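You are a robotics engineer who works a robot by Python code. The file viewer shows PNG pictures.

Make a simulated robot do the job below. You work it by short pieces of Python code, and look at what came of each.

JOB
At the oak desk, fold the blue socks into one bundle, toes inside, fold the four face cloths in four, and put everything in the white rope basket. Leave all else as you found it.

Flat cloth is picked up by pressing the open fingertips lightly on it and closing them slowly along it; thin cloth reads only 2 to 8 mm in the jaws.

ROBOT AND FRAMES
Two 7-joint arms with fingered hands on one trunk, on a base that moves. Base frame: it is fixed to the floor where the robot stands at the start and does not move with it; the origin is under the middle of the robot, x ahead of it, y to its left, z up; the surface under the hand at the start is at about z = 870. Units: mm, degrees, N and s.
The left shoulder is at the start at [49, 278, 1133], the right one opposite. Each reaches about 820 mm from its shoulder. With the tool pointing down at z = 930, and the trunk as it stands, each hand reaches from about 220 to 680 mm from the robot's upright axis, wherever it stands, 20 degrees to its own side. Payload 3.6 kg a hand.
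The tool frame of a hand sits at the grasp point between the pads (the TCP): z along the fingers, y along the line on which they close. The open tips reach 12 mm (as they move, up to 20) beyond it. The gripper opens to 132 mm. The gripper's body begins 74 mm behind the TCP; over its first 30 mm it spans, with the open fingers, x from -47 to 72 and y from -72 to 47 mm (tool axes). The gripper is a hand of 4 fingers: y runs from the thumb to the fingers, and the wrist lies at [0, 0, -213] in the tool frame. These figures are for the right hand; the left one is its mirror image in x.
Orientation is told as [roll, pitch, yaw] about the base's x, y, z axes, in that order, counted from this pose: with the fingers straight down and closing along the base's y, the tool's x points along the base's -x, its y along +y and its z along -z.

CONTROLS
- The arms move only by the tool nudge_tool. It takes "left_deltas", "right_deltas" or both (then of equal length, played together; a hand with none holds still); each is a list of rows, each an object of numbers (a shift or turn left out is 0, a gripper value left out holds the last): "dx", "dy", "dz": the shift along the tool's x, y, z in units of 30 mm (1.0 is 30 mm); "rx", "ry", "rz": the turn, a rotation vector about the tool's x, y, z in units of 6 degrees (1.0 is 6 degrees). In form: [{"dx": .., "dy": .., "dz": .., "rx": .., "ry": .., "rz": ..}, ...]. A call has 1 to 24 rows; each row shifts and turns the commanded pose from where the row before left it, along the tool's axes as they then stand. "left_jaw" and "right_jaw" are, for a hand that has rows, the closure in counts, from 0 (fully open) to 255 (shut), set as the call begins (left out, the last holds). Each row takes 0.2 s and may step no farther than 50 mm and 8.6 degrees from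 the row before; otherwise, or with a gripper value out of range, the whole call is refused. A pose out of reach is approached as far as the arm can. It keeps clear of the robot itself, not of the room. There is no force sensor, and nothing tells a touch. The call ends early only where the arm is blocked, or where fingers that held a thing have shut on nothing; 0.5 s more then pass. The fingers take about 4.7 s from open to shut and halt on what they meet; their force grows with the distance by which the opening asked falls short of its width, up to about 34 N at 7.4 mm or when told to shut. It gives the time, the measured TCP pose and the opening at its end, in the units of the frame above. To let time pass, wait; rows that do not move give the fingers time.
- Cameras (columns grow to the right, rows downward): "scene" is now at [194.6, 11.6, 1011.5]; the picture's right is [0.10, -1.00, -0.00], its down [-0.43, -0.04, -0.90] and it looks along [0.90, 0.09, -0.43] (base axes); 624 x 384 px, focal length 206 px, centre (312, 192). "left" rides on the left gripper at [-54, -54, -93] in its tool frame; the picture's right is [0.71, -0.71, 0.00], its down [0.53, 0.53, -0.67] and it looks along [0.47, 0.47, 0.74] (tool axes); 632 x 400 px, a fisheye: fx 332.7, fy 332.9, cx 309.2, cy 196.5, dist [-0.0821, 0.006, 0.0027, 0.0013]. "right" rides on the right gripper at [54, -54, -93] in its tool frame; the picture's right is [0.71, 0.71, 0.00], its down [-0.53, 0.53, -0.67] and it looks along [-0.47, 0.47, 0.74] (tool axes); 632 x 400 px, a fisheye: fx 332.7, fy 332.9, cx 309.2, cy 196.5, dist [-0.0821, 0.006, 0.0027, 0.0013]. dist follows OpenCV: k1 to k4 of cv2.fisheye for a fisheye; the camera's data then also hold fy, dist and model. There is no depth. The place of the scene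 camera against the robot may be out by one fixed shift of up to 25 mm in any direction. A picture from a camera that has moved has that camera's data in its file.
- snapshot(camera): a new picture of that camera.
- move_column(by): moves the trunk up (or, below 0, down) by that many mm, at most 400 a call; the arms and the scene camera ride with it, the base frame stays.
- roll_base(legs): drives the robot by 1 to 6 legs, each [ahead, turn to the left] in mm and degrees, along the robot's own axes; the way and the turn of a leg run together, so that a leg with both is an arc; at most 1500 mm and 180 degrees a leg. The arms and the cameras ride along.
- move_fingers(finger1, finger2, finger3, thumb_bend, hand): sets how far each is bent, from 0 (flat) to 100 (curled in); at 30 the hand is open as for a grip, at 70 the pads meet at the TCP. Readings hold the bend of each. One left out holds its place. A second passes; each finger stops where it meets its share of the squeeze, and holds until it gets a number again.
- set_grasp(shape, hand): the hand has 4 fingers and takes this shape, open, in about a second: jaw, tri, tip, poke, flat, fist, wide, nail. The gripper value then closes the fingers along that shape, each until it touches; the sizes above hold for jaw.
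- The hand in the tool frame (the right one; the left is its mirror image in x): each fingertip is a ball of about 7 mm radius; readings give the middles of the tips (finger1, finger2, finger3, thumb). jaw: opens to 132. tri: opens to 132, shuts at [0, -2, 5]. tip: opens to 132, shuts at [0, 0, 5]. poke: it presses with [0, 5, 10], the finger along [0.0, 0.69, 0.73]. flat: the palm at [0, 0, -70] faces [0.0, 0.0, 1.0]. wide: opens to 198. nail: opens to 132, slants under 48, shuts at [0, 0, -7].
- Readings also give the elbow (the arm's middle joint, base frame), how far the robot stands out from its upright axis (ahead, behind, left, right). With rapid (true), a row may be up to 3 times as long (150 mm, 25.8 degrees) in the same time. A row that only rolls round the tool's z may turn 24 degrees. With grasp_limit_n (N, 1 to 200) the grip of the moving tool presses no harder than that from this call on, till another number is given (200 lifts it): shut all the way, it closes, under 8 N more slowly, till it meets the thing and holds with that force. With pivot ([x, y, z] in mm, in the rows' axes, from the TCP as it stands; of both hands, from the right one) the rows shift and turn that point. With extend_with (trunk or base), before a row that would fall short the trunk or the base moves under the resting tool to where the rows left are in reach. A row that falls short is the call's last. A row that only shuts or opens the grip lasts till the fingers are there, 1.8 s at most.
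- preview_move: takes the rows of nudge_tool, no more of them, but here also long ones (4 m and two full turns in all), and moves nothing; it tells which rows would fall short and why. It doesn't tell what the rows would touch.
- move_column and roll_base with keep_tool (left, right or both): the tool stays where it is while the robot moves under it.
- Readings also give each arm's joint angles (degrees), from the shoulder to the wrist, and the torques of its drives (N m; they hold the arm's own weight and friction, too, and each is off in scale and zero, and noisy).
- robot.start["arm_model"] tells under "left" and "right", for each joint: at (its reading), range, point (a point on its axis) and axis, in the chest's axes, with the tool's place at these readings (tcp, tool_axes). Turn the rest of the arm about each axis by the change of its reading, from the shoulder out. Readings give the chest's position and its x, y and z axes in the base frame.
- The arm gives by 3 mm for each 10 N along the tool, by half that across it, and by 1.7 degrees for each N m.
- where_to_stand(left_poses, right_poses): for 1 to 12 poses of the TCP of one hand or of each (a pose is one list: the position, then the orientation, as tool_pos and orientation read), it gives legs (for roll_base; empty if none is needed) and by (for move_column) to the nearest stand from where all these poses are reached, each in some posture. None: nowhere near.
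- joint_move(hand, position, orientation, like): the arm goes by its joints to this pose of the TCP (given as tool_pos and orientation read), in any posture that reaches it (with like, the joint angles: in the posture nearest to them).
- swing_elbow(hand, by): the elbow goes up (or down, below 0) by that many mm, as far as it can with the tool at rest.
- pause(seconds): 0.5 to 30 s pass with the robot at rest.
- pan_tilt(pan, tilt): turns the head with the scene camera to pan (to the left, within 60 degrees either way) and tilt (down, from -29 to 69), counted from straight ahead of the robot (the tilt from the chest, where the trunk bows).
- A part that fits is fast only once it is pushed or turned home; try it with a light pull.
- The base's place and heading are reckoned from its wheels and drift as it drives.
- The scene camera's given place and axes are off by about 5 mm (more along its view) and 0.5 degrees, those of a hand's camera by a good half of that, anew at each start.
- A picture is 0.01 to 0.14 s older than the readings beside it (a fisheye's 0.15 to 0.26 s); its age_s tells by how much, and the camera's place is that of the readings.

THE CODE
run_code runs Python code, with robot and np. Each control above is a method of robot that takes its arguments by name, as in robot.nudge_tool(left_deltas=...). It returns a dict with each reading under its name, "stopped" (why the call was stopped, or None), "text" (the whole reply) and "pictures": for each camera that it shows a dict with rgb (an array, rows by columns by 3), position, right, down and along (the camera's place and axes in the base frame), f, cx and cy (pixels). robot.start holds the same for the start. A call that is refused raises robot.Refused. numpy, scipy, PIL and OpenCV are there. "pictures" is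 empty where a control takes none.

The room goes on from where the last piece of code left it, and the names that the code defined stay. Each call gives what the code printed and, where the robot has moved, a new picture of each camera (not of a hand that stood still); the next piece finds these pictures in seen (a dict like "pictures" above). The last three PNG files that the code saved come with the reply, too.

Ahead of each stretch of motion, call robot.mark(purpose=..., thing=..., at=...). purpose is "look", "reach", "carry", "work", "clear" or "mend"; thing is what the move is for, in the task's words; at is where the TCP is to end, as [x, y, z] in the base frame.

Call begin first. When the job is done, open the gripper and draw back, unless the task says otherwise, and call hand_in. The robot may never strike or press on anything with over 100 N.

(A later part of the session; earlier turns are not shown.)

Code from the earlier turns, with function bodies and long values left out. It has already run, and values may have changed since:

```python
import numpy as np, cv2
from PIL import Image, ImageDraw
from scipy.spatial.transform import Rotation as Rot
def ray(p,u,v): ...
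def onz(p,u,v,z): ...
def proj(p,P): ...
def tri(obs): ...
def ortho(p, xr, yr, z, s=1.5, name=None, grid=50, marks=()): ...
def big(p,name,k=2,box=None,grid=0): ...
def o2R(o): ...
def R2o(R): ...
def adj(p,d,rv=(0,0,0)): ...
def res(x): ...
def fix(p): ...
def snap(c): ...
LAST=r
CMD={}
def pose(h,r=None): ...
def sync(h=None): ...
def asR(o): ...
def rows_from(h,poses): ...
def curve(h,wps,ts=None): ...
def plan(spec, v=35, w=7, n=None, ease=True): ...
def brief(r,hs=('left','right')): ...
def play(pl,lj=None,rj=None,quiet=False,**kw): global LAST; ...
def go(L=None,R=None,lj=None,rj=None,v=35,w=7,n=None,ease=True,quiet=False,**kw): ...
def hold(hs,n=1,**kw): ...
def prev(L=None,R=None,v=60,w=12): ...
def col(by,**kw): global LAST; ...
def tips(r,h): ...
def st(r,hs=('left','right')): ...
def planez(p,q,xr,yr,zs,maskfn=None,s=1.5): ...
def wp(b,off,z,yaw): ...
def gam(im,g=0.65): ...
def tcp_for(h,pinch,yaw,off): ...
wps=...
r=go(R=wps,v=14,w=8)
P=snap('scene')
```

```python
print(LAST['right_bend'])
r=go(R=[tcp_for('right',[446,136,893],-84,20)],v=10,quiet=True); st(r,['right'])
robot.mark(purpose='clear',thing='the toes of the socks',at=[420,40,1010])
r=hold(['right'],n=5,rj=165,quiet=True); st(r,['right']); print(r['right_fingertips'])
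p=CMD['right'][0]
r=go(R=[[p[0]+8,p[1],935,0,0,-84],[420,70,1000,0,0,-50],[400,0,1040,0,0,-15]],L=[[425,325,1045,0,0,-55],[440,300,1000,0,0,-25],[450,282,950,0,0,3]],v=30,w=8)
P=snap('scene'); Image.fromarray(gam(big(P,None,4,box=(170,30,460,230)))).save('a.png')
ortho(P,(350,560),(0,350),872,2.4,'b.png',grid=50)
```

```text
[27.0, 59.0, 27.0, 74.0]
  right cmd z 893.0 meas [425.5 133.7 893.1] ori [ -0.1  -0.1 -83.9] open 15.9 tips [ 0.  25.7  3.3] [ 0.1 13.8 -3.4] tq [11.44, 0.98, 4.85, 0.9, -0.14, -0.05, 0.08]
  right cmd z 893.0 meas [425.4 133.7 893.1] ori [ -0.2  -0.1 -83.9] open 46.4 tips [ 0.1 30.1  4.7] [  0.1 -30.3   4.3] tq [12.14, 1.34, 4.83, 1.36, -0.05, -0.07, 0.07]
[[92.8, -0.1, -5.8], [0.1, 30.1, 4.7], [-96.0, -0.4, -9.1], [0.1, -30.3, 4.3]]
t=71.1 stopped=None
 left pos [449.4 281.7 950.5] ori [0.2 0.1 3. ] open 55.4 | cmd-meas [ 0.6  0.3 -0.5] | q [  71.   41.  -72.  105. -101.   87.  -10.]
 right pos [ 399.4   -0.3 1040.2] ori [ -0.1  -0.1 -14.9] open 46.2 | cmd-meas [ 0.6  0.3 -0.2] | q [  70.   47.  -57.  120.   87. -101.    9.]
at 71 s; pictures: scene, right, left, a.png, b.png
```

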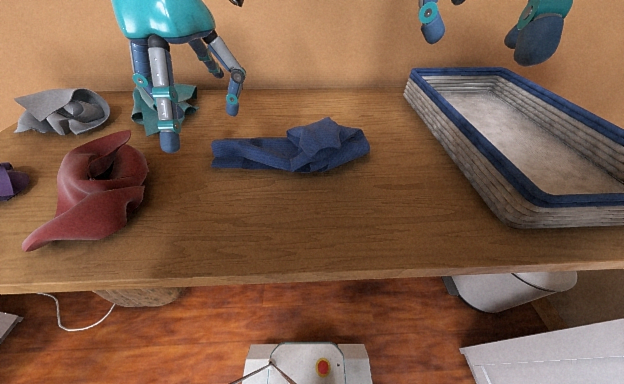

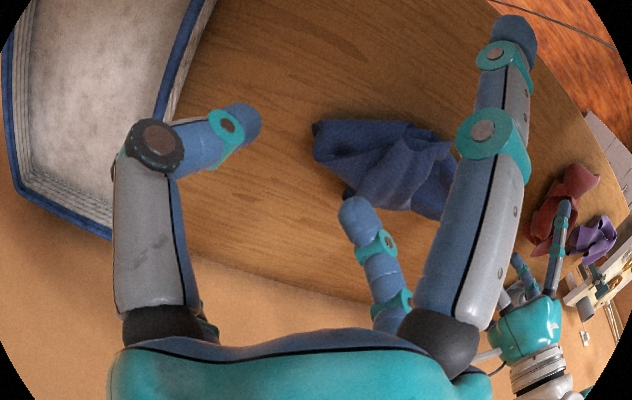

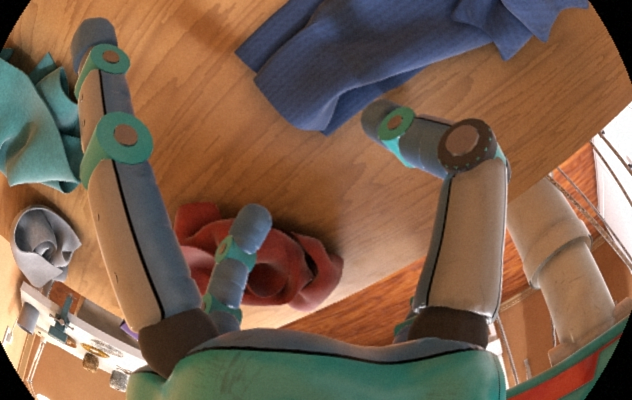

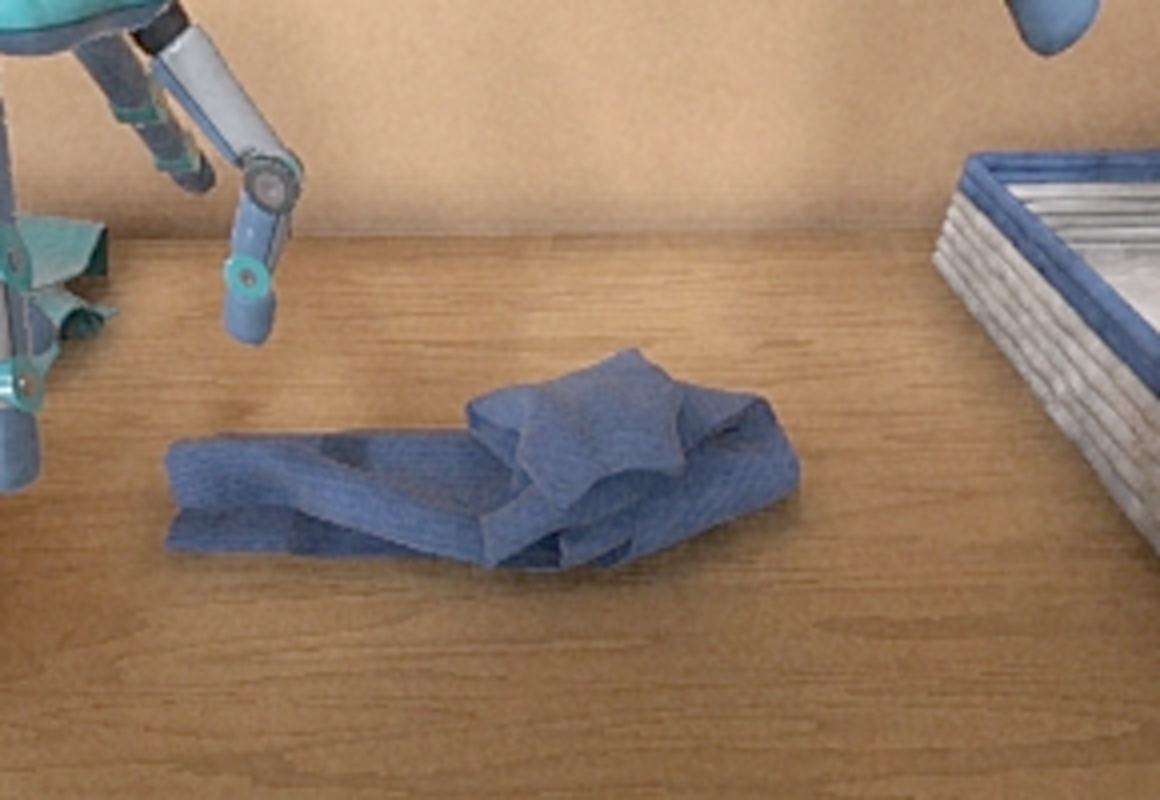

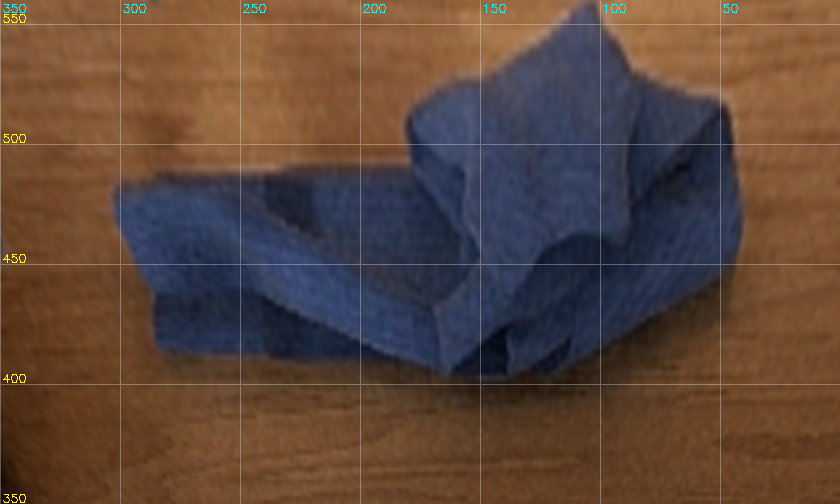

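```python
A={k:seen[k] for k in ['left','right']}; A['scene']=P
Image.fromarray(gam(big(A['right'],None,6,box=(300,100,480,240),grid=20),0.55)).save('a.png')
Image.fromarray(gam(big(A['left'],None,3,box=(220,0,610,150),grid=20))).save('b.png')
Image.fromarray(gam(big(A['scene'],None,7,box=(200,100,380,190),grid=20))).save('c.png')
```

```text
at 71 s; pictures: a.png, b.png, c.png
```

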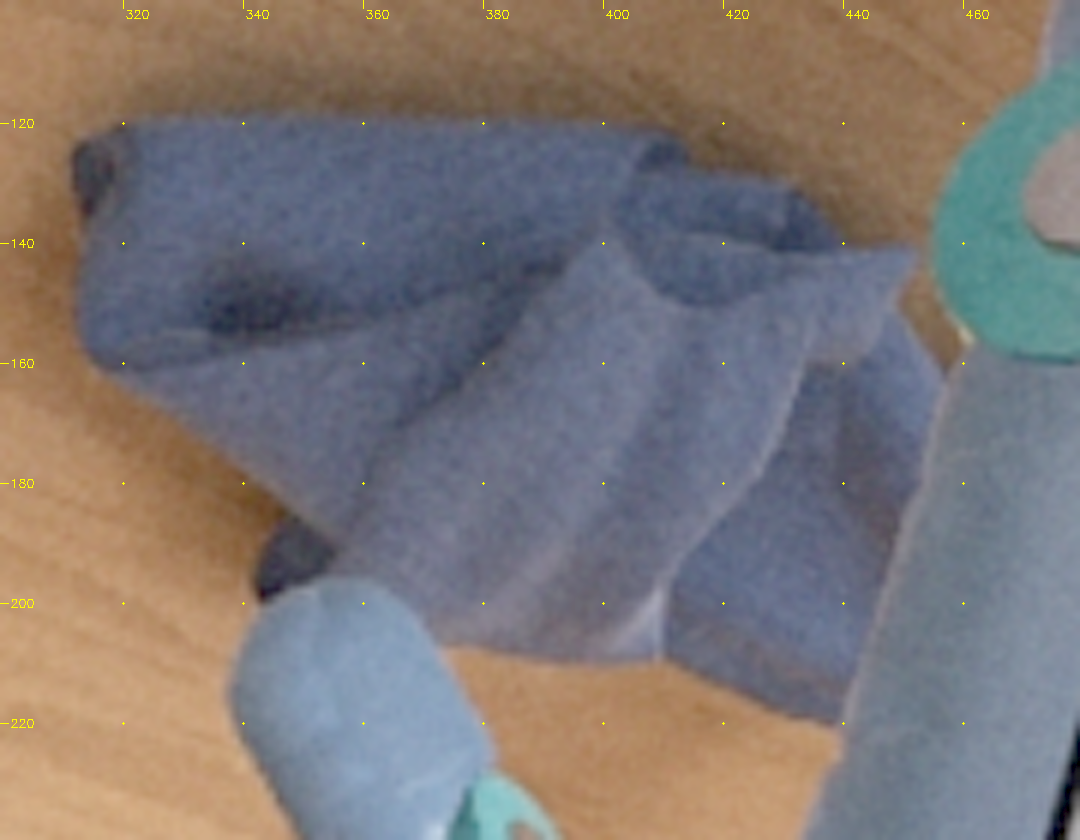

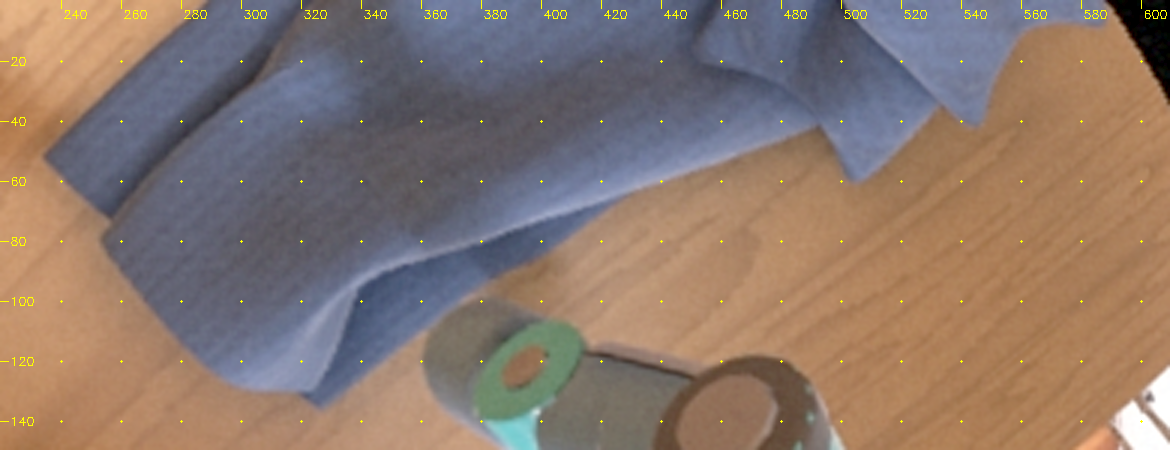

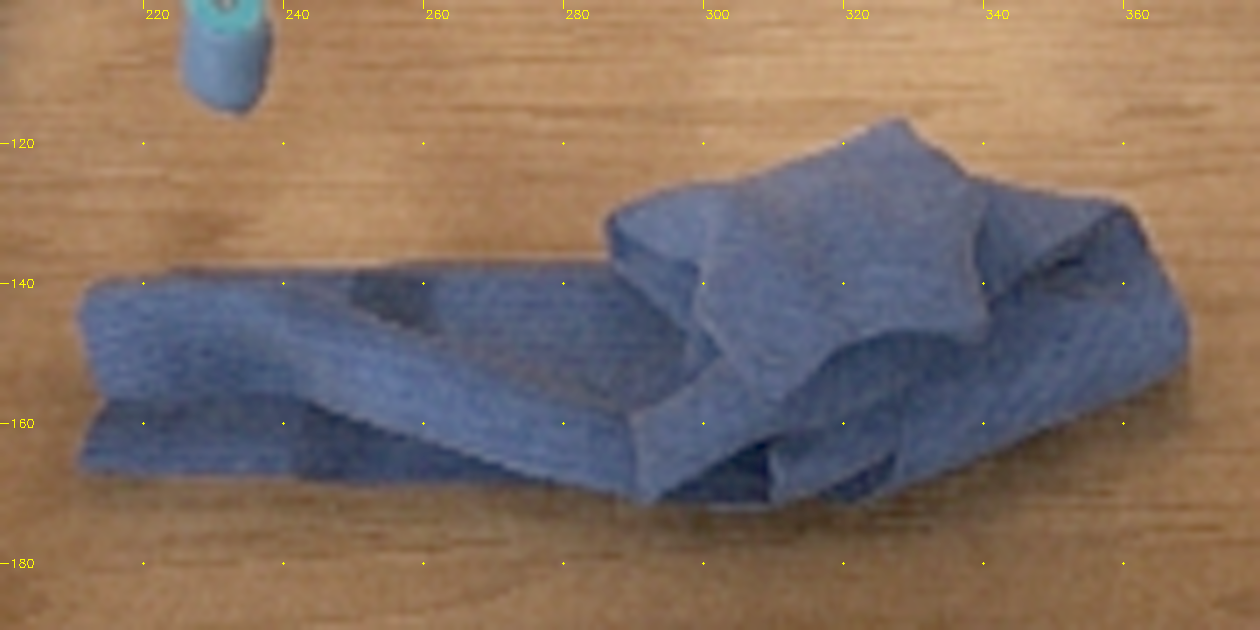

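```python
S_,R_,L_=A['scene'],A['right'],A['left']
print('top horn +y',tri([(S_,309,158),(R_,452,141)]), tri([(S_,309,158),(L_,544,41)]))
print('top horn -y',tri([(S_,340,148),(R_,400,137)]))
print('2nd horn',tri([(S_,292,171),(L_,505,60)]))
print('2nd horn b',tri([(S_,290,159),(L_,492,41)]))
print('peak',tri([(S_,328,116),(R_,357,192)]))
print('loop',tri([(S_,286,131),(R_,410,205)]))
print('heel far',tri([(S_,360,129),(R_,315,160)]))
print('heel low',tri([(S_,369,150),(R_,316,121)]))
print('cuff top far',tri([(S_,213,141),(L_,253,80)]),'cuff top near',tri([(S_,214,157),(L_,326,128)]))
print('cuff low',onz(L_,234,52,872),onz(L_,326,136,872),onz(S_,210,167,870))
```

```text
top horn +y (array([392.4, 138.8, 905.4]), [0.8, 0.8]) (array([406.3, 142.3, 893.1]), [3.2, 3.2])
top horn -y (array([416.5,  96.7, 903.4]), [0.5, 0.5])
2nd horn (array([399.1, 167.4, 875.7]), [4.0, 4.0])
2nd horn b (array([418.1, 171.4, 881.6]), [4.4, 4.4])
peak (array([488.4, 105.4, 905.6]), [6.9, 6.9])
loop (array([485.3, 176.2, 883.8]), [3.2, 3.2])
heel far (array([483.1,  55.1, 889.8]), [2.5, 2.5])
heel low (array([457.6,  41.1, 868. ]), [1.6, 1.6])
cuff top far (array([477.3, 299.1, 872.6]), [1.3, 1.3]) cuff top near (array([430. , 284.7, 877.9]), [2.1, 2.1])
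cuff low [497. 293. 872.] [422.1 292.6 872. ] [415.8 286.7 870. ]
at 71 s; pictures: none, as the robot has not moved
```

```python
robot.mark(purpose='mend',thing='the toes of the socks, which swung aside',at=[432,140,900])
r=go(L=[[440,215,975,0,0,0],[432,145,962,0,0,0]],R=[[400,-50,1060,0,0,-5],[400,-100,1075,0,0,0]],lj=105,v=25)
B={'left':snap('left'),'scene':snap('scene'),'right':snap('right')}
Image.fromarray(gam(big(B['left'],None,3,box=(130,0,520,260),grid=20))).save('a.png')
```

```text
t=72.8 stopped=None
 left pos [432.  144.2 962.7] ori [ 0.3 -0.1  0. ] open 76.6 | cmd-meas [ 0.   0.8 -0.7] | q [  79.   19.  -73.   91. -101.   89.   -4.]
 right pos [ 398.6  -99.8 1075.2] ori [-0.1  0.2  0.2] open 46.2 | cmd-meas [ 1.4 -0.2 -0.2] | q [  66.   66.  -49.  124.   95. -101.  -19.]
at 73 s; pictures: scene, right, left, a.png
```

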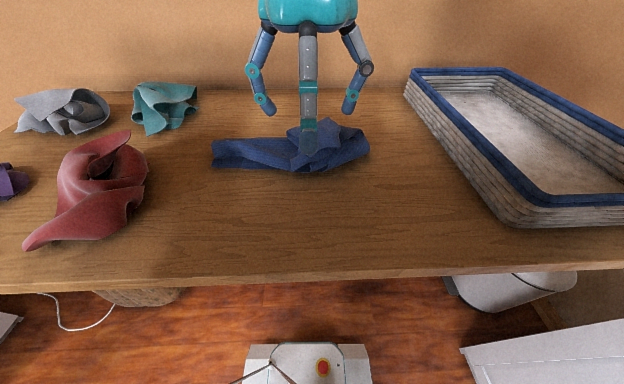

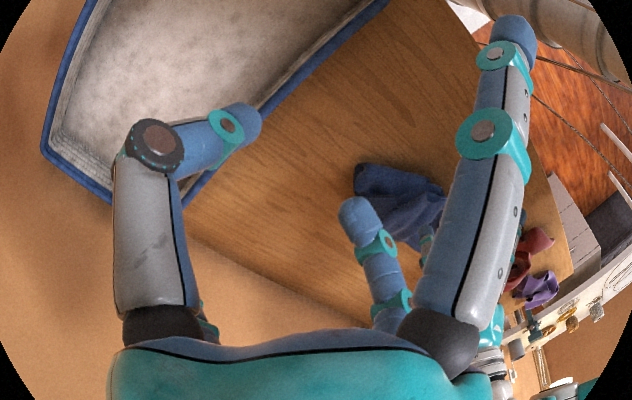

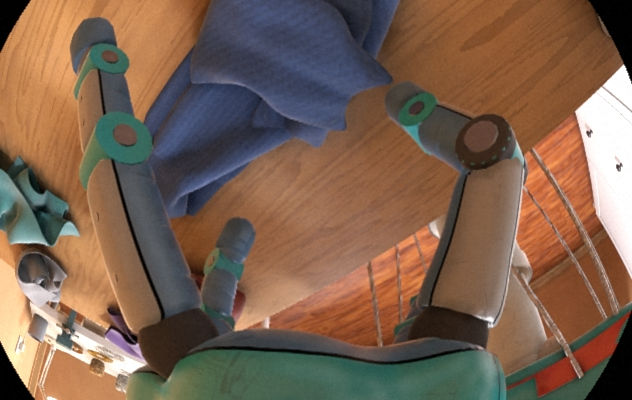

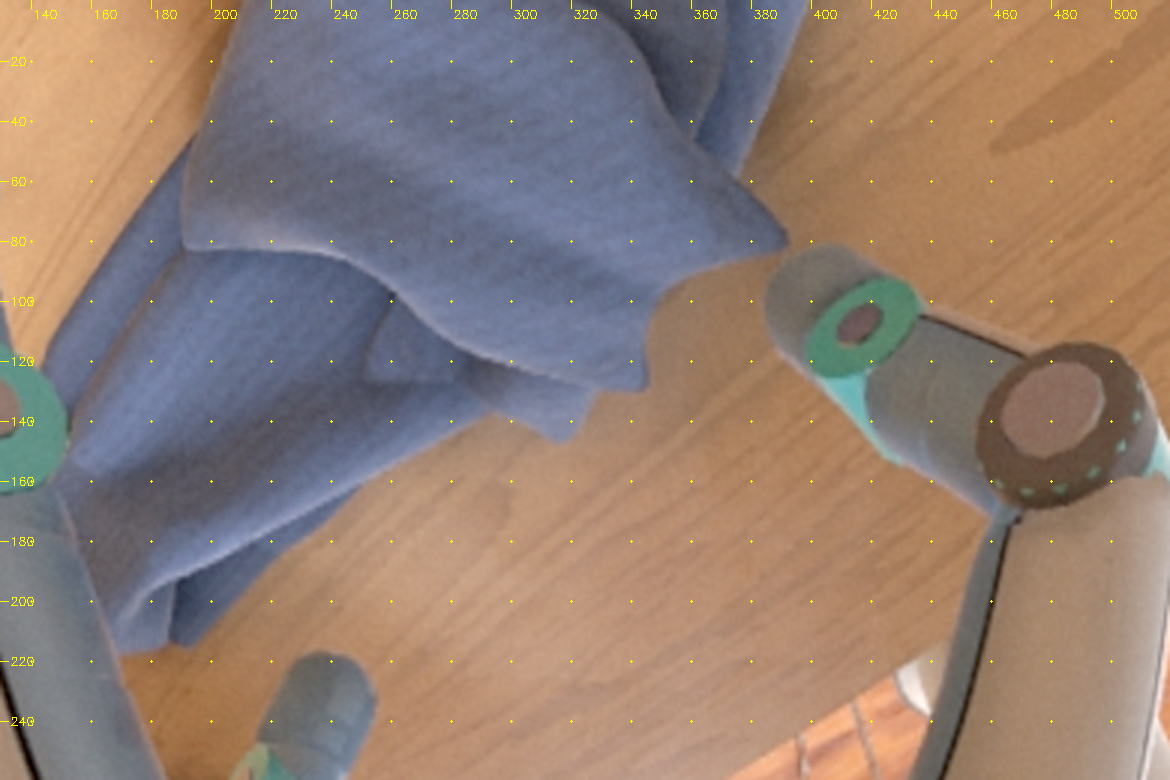

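```python
print('top horn',tri([(A['left'],544,41),(B['left'],345,129)]))
print('2nd horn',tri([(A['left'],505,60),(B['left'],318,147)]))
print('2nd corner',tri([(A['left'],453,20),(B['left'],252,126)]))
print('top horn2',tri([(S_,340,148),(B['left'],393,80)]))
print('loop',tri([(S_,286,131),(B['left'],191,82)]))
a=ortho(B['left'],(350,520),(40,240),895,3,None,grid=25); b=ortho(A['right'],(350,520),(40,240),895,3,None,grid=25)
Image.fromarray(gam(np.hstack([a,b]))).save('a.png')
```

```text
top horn (array([403.8, 143.7, 889.4]), [0.2, 0.2])
2nd horn (array([397.7, 170.8, 873.8]), [0.5, 0.5])
2nd corner (array([438.5, 188.8, 874.2]), [1.2, 1.2])
top horn2 (array([416.2,  99.5, 904.4]), [2.4, 2.4])
loop (array([488.2, 180.3, 886.4]), [2.4, 2.4])
at 73 s; pictures: a.png
```

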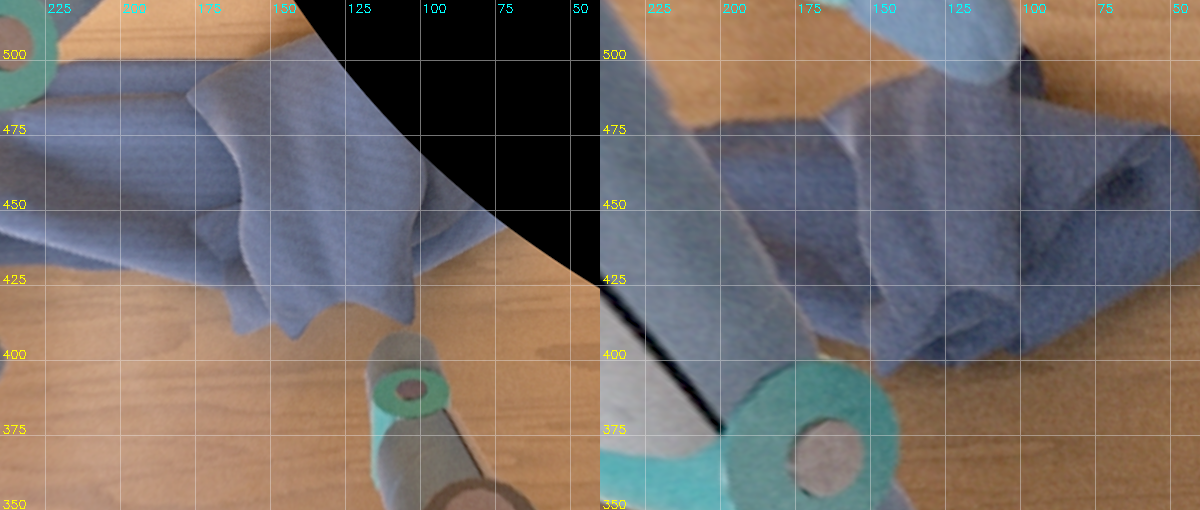

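```python
def fing(h,f2=None,th=None,side=None,show=True):
    global LAST
    a={'hand':h}
    if f2 is not None: a['finger2']=f2
    if th is not None: a['thumb_bend']=th
    if side is not None: a['finger1']=side; a['finger3']=side
    LAST=robot.move_fingers(**a)
    if show: print('t',LAST['time'],h,'open',LAST[h+'_opening'],'bend',LAST[h+'_bend'],'tips',LAST[h+'_fingertips'],'pos',LAST[h+'_tool_pos'],LAST['stopped'])
    return LAST
fing('left',44,44,0)
r=go(L=[[438,143,925,-6,0,0],[438,143,896,-7,0,0]],v=14,quiet=True); st(r,['left']); print(r['left_fingertips']); print(tips(r,'left'))
```

```text
t 73.7 left open 95.5 bend [0.0, 44.0, 1.0, 45.0] tips [[-97.1, -0.6, -11.2], [0.1, 48.6, 4.7], [98.1, 0.6, -9.8], [0.2, -50.1, 5.1]] pos [432.2, 144.7, 962.9] None
  left cmd z 896.0 meas [437.6 142.9 897.5] ori [-7.1  0.  -0.1] open 95.5 tips [ 0.1 48.6  4.7] [  0.2 -50.1   5.1] tq [12.96, 2.83, 5.55, 0.89, -0.21, -0.2, 0.01]
[[-97.1, -0.6, -11.2], [0.1, 48.6, 4.7], [98.1, 0.6, -9.8], [0.2, -50.1, 5.1]]
[[534.7 143.5 908.7]
 [437.6 190.5 886.8]
 [339.5 144.9 907.2]
 [437.3  92.6 898.6]]
at 75 s; pictures: scene, left
```

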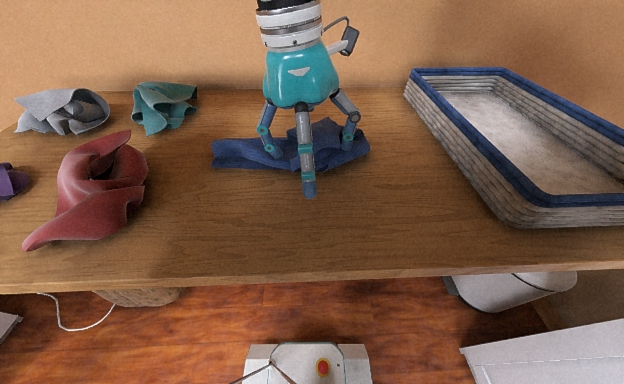

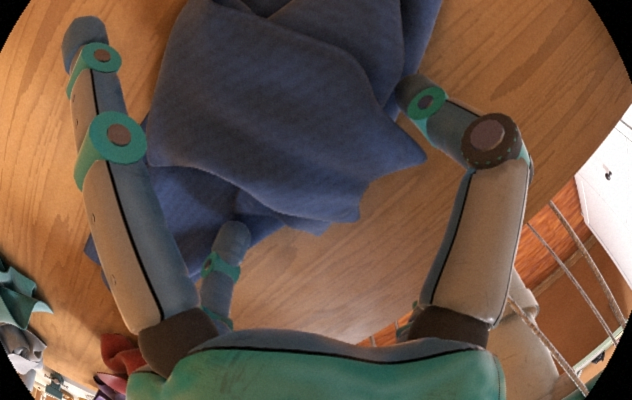

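```python
fing('left',76,76)
```

```text
t 76.5 left open 83.2 bend [0.0, 65.0, 0.0, 74.0] tips [[-98.0, -0.4, -11.0], [0.0, 13.3, 5.0], [98.1, 0.6, -9.8], [0.5, 0.0, 1.5]] pos [437.7, 142.9, 897.9] None
at 77 s; pictures: scene, left
```

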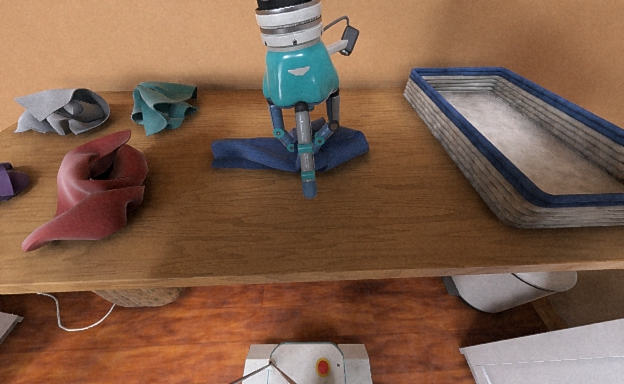

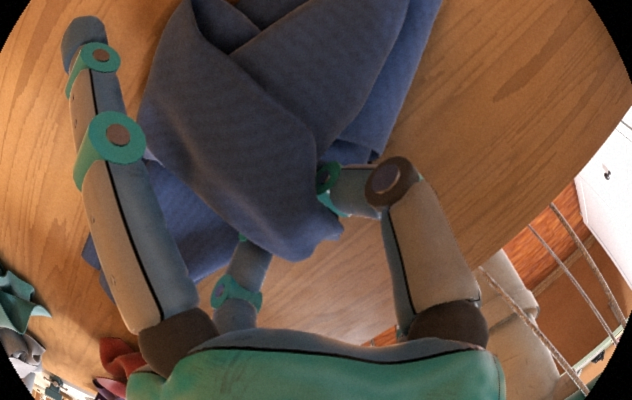

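```python
robot.mark(purpose='mend',thing='lay the feet of the socks out again',at=[345,-5,890])
r=go(L=[[436,138,930,-4,0,3],[425,105,985,0,0,15]],v=16)
P=snap('scene'); Image.fromarray(gam(big(P,None,4,box=(190,10,480,210)))).save('a.png')
```

```text
t=79.2 stopped=None
 left pos [424.7 104.9 986.2] ori [-0.2 -0.1 14.9] open 83.8 | cmd-meas [ 0.3  0.1 -1.2] | q [  82.   13.  -71.   86. -100.   92.   13.]
at 79 s; pictures: scene, left, a.png
```

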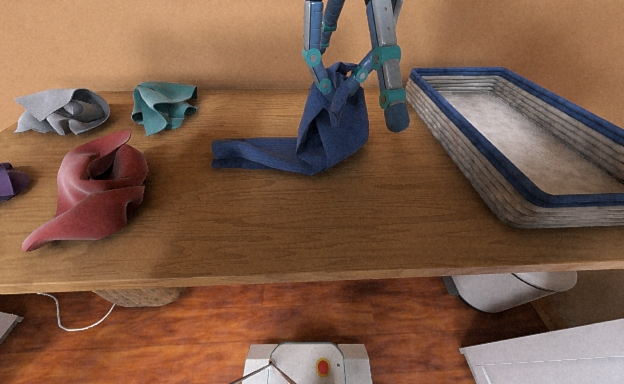

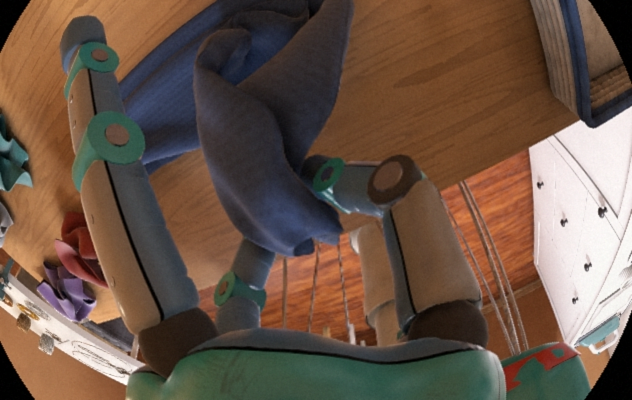

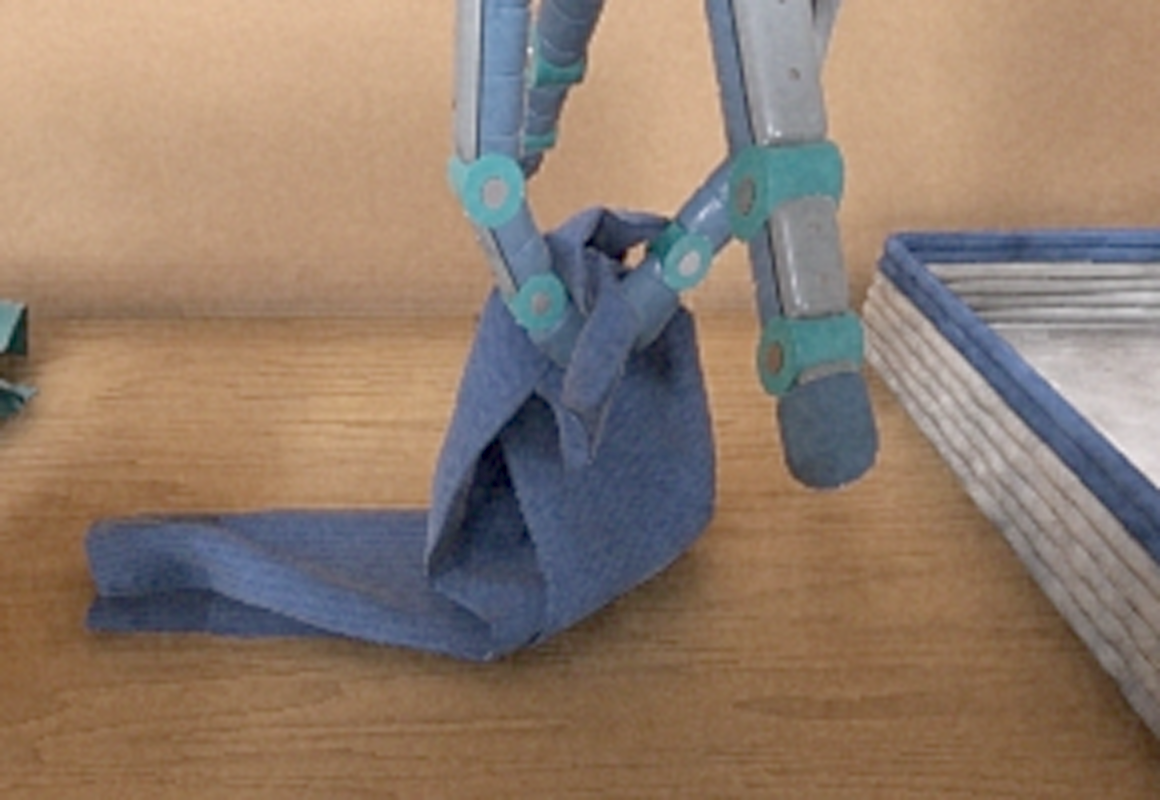

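```python
def Rw(axis,deg): return Rot.from_rotvec(np.radians(deg)*np.array(axis,float)/np.linalg.norm(axis)).as_matrix()
def tl(yaw,tilt):  # tool +x side up
    R=o2R([0,0,yaw]); return R@Rw([0,1,0],tilt)
print(tl(90,80))
wps=[([428,80,1005],tl(45,18)),([440,80,1022],tl(70,45)),([448,115,1022],tl(88,72))]
prev(L=wps+[([448,175,997],tl(90,80)),([448,260,1040],tl(90,70))])
```

```text
[[-0.  -1.  -0. ]
 [-0.2  0.  -1. ]
 [ 1.   0.  -0.2]]
every row is in reach
left fingertips at the last pose, as now bent (base frame): [[448.0, 304.0, 952.0], [436.0, 254.0, 1039.0], [448.0, 237.0, 1137.0], [450.0, 258.0, 1040.0]]
at 79 s; pictures: scene
```

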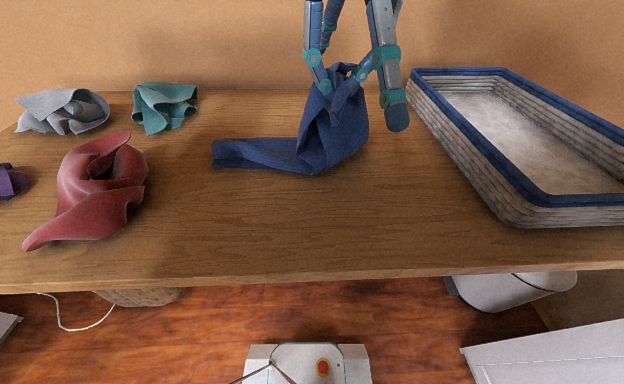

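```python
robot.mark(purpose='work',thing='fold the feet of the socks onto the legs',at=[455,175,997])
r=go(L=[([430,82,1005],tl(45,18)),([446,85,1025],tl(70,45)),([455,118,1028],tl(88,74))],v=18,w=7)
P=snap('scene'); Image.fromarray(gam(big(P,None,4,box=(170,0,460,200)))).save('a.png')
```

```text
t=83.5 stopped=None
 left pos [ 455.4  118.5 1029.1] ori [-0.2 74.1 87.7] open 84.0 | cmd-meas [-0.4 -0.5 -1.1] | q [ 37.  25. -37.  99. -84.  53.  39.]
at 84 s; pictures: scene, left, a.png
```

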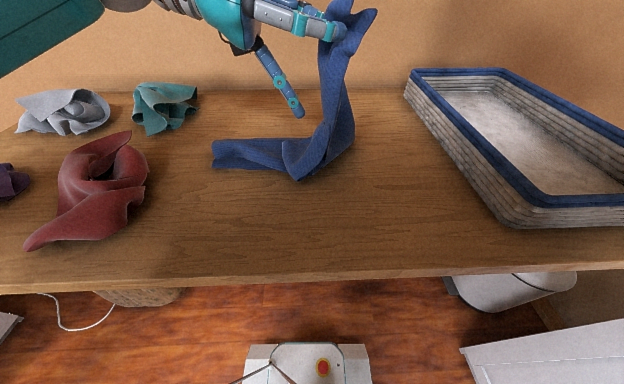

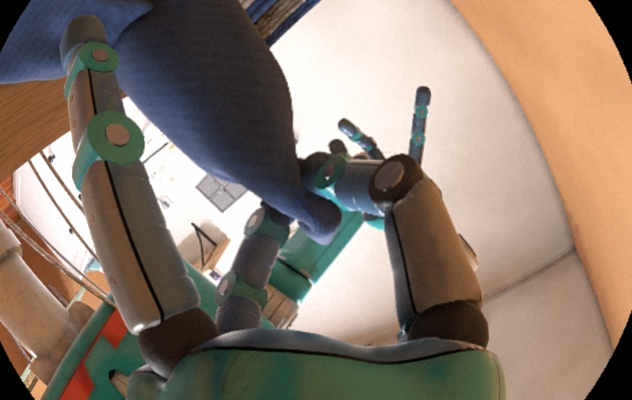

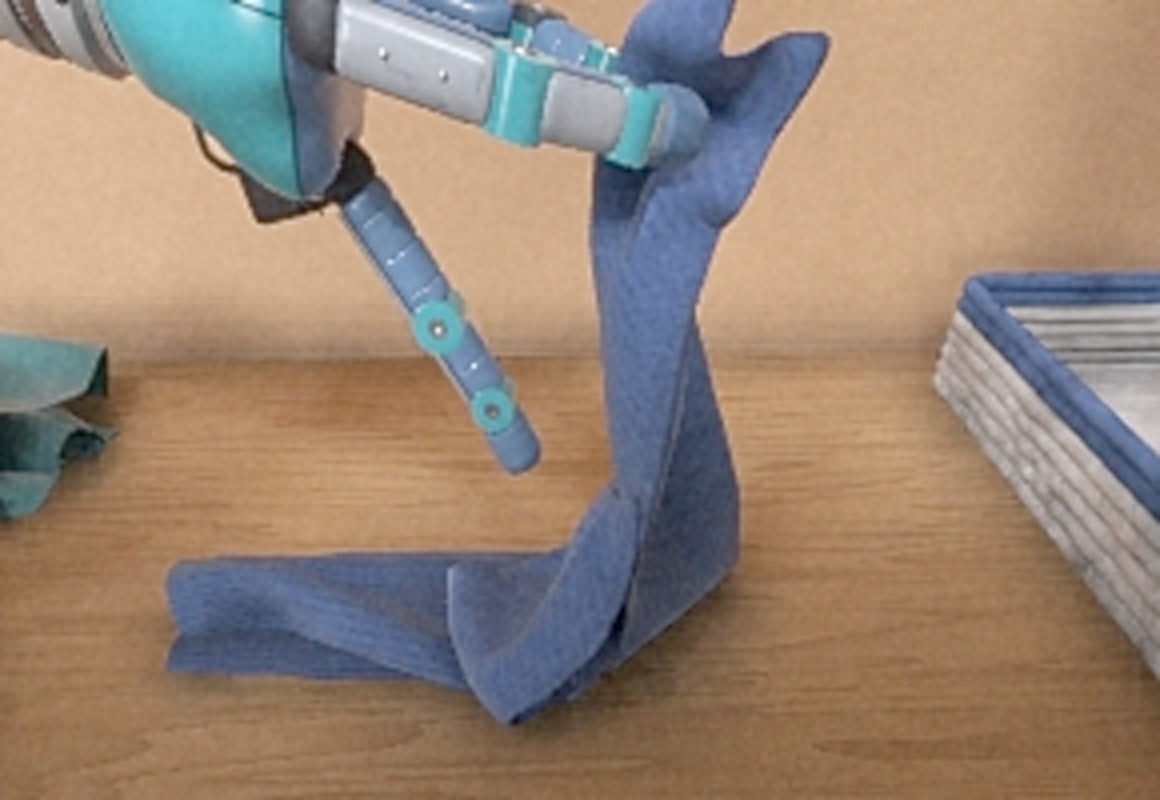

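```python
Image.fromarray(gam(big(P,None,9,box=(250,90,380,190),grid=20),0.55)).save('a.png')
Image.fromarray(gam(ortho(P,(360,540),(20,310),880,3.5,None,grid=25))).save('b.png')
Image.fromarray(gam(big(snap('right'),None,4,box=(300,100,560,330),grid=20),0.55)).save('c.png')
```

```text
at 84 s; pictures: a.png, b.png, c.png
```

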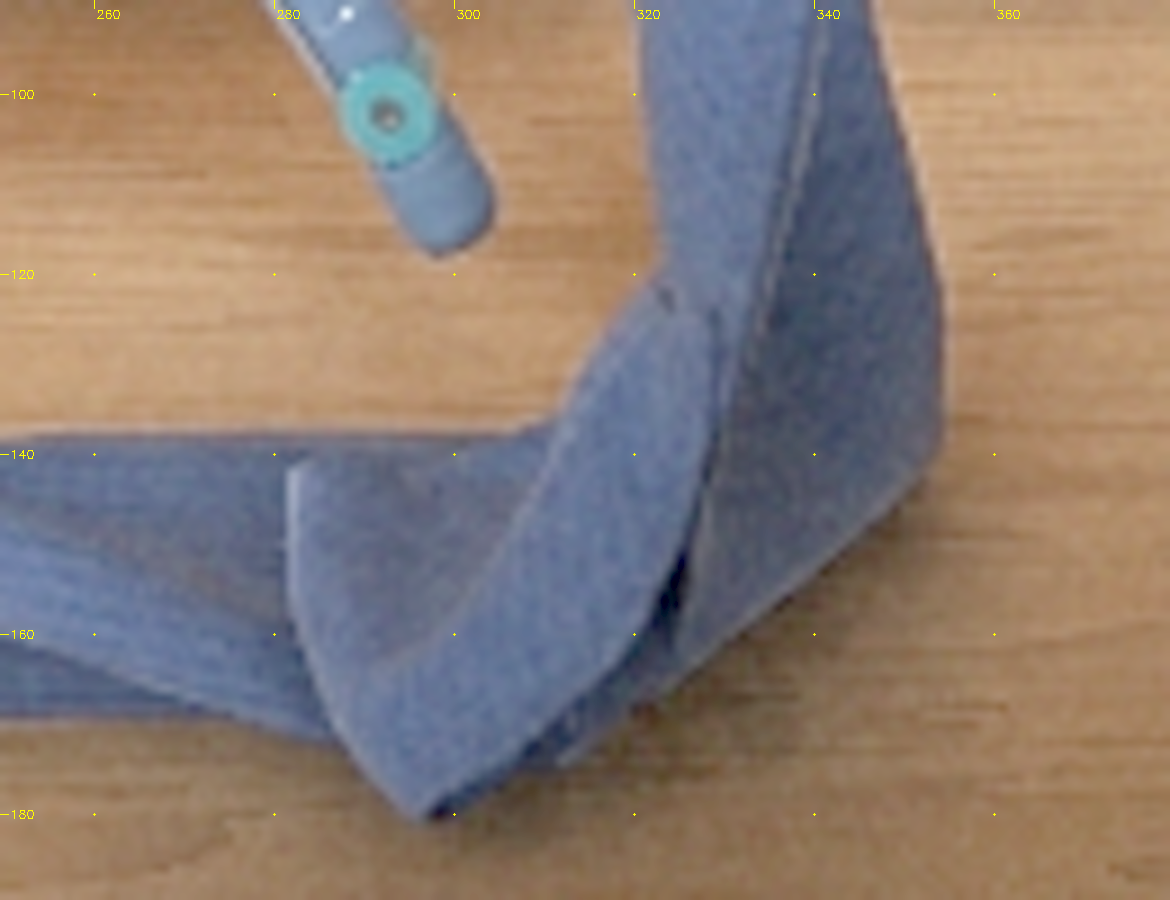

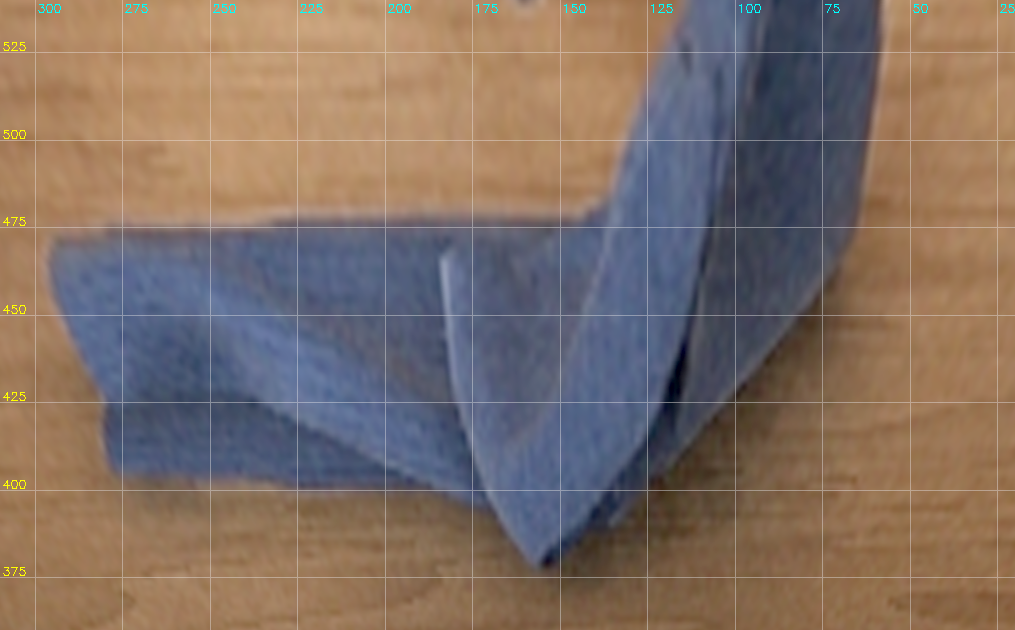

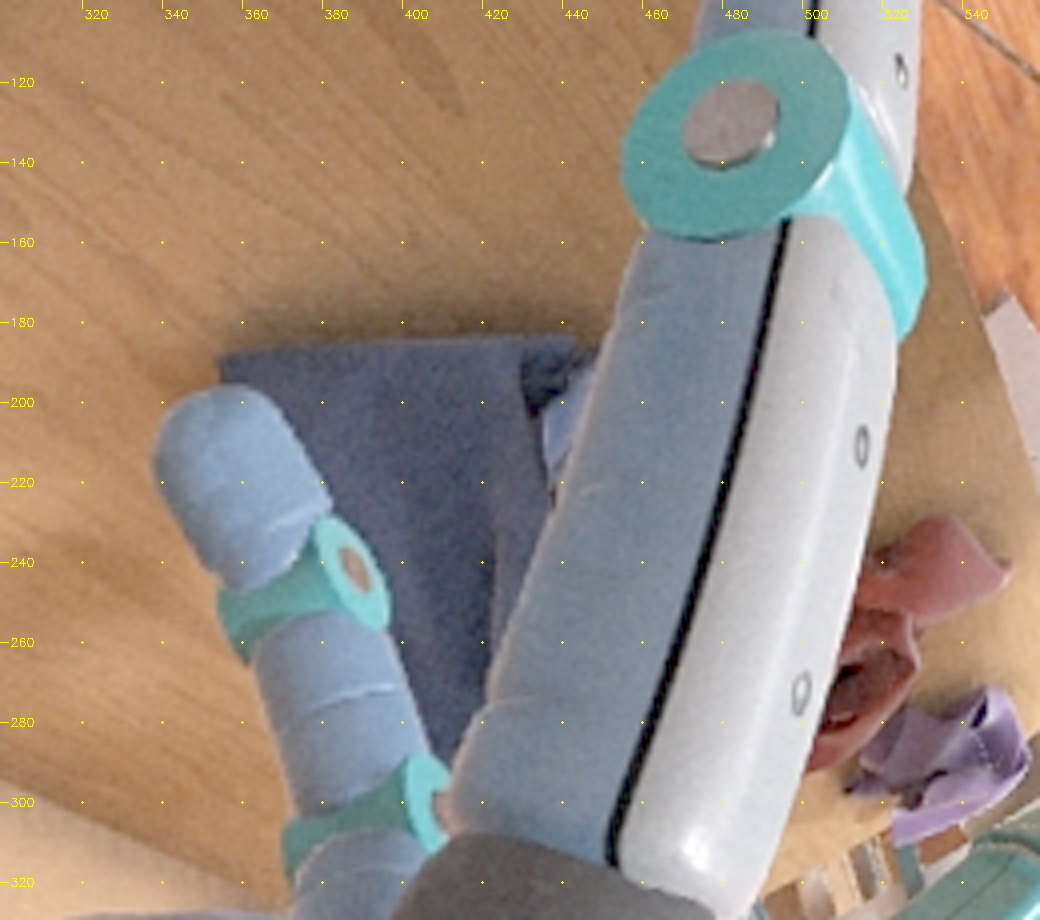

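```python
r=go(L=[([455,150,1018],tl(90,80)),([455,178,997],tl(90,82))],v=14)
P=snap('scene'); a=gam(big(P,None,3,box=(170,0,460,200)))
robot.mark(purpose='clear',thing='the toe of the lower sock',at=[455,280,1030])
fing('left',52,52)
P=snap('scene'); b=gam(big(P,None,3,box=(170,0,460,200)))
Image.fromarray(np.vstack([a,b])).save('a.png')
```

```text
t=85.5 stopped=None
 left pos [454.6 178.4 997.9] ori [-0.1 82.1 89.9] open 84.0 | cmd-meas [ 0.4 -0.4 -0.9] | q [ 25.  27. -30.  97. -72.  56.  22.]
t 87.2 left open 90.8 bend [0.0, 53.0, 0.0, 52.0] tips [[-98.0, -0.4, -11.0], [-0.2, 35.8, 4.8], [98.7, 0.3, -11.3], [0.6, -35.9, 5.0]] pos [454.4, 178.6, 997.5] None
at 88 s; pictures: scene, left, a.png
```

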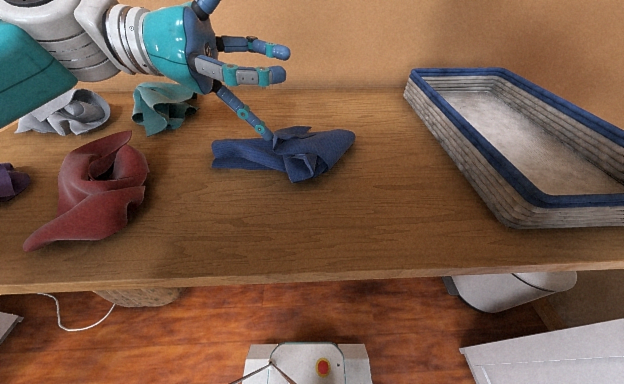

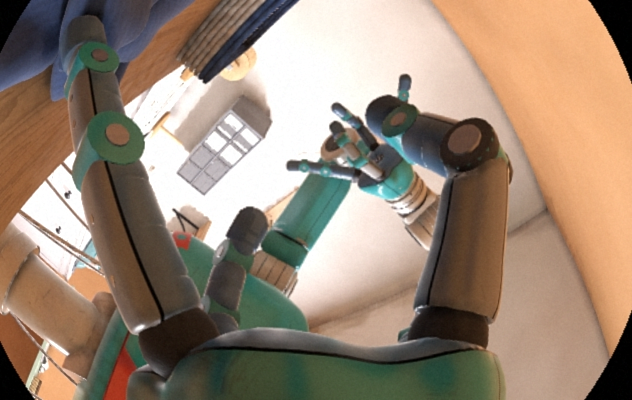

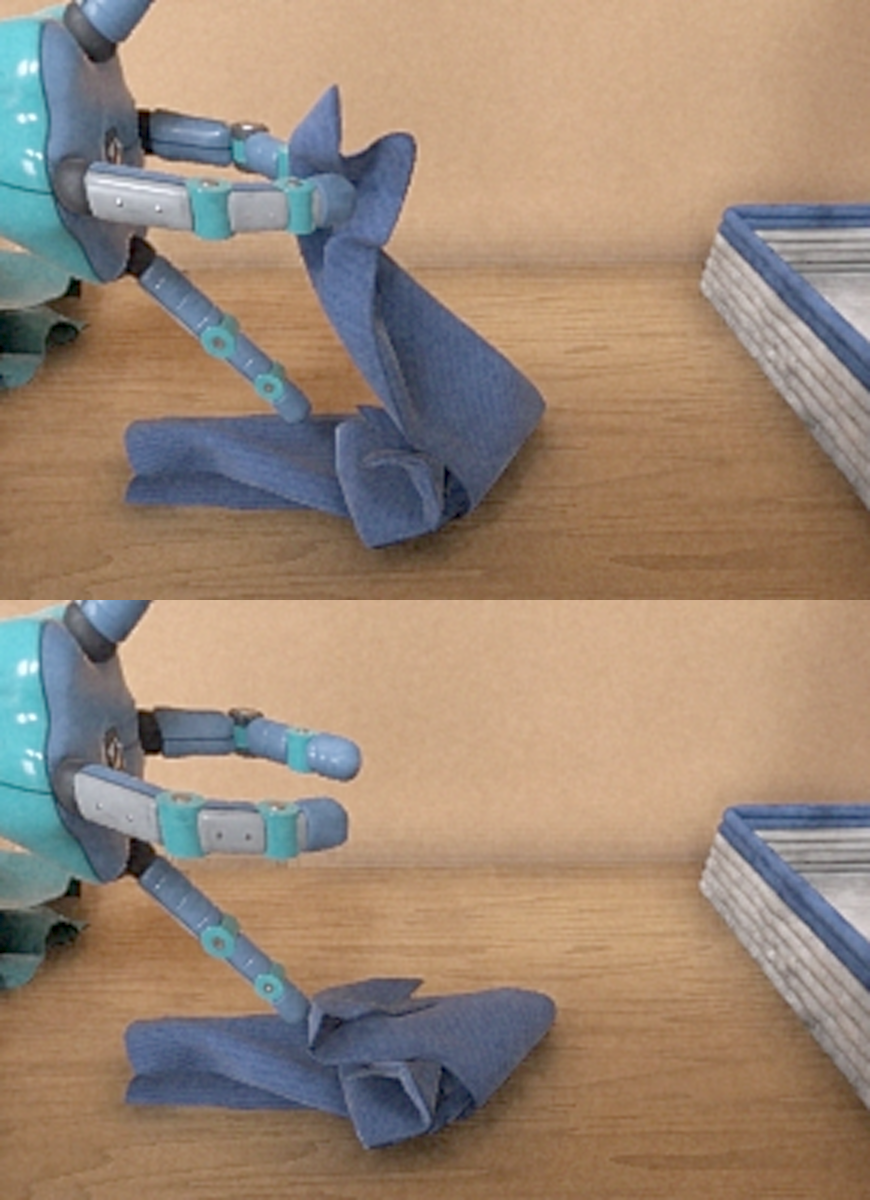

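```python
r=go(L=[([455,205,1005],tl(88,72)),([452,240,1005],tl(60,35)),([450,250,985],tl(3,0))],v=25,w=8)
C={'left':snap('left'),'scene':snap('scene')}
Image.fromarray(gam(big(C['scene'],None,7,box=(200,100,380,200),grid=20),0.55)).save('a.png')
Image.fromarray(gam(big(C['left'],None,3,box=(200,0,600,200),grid=20),0.6)).save('b.png')
```

```text
t=91.8 stopped=None
 left pos [449.9 250.4 985.3] ori [ 0.  -0.2  3.1] open 90.8 | cmd-meas [ 0.1 -0.4 -0.3] | q [  69.   35.  -62.  104. -103.   97.   -8.]
at 92 s; pictures: scene, left, a.png, b.png
```

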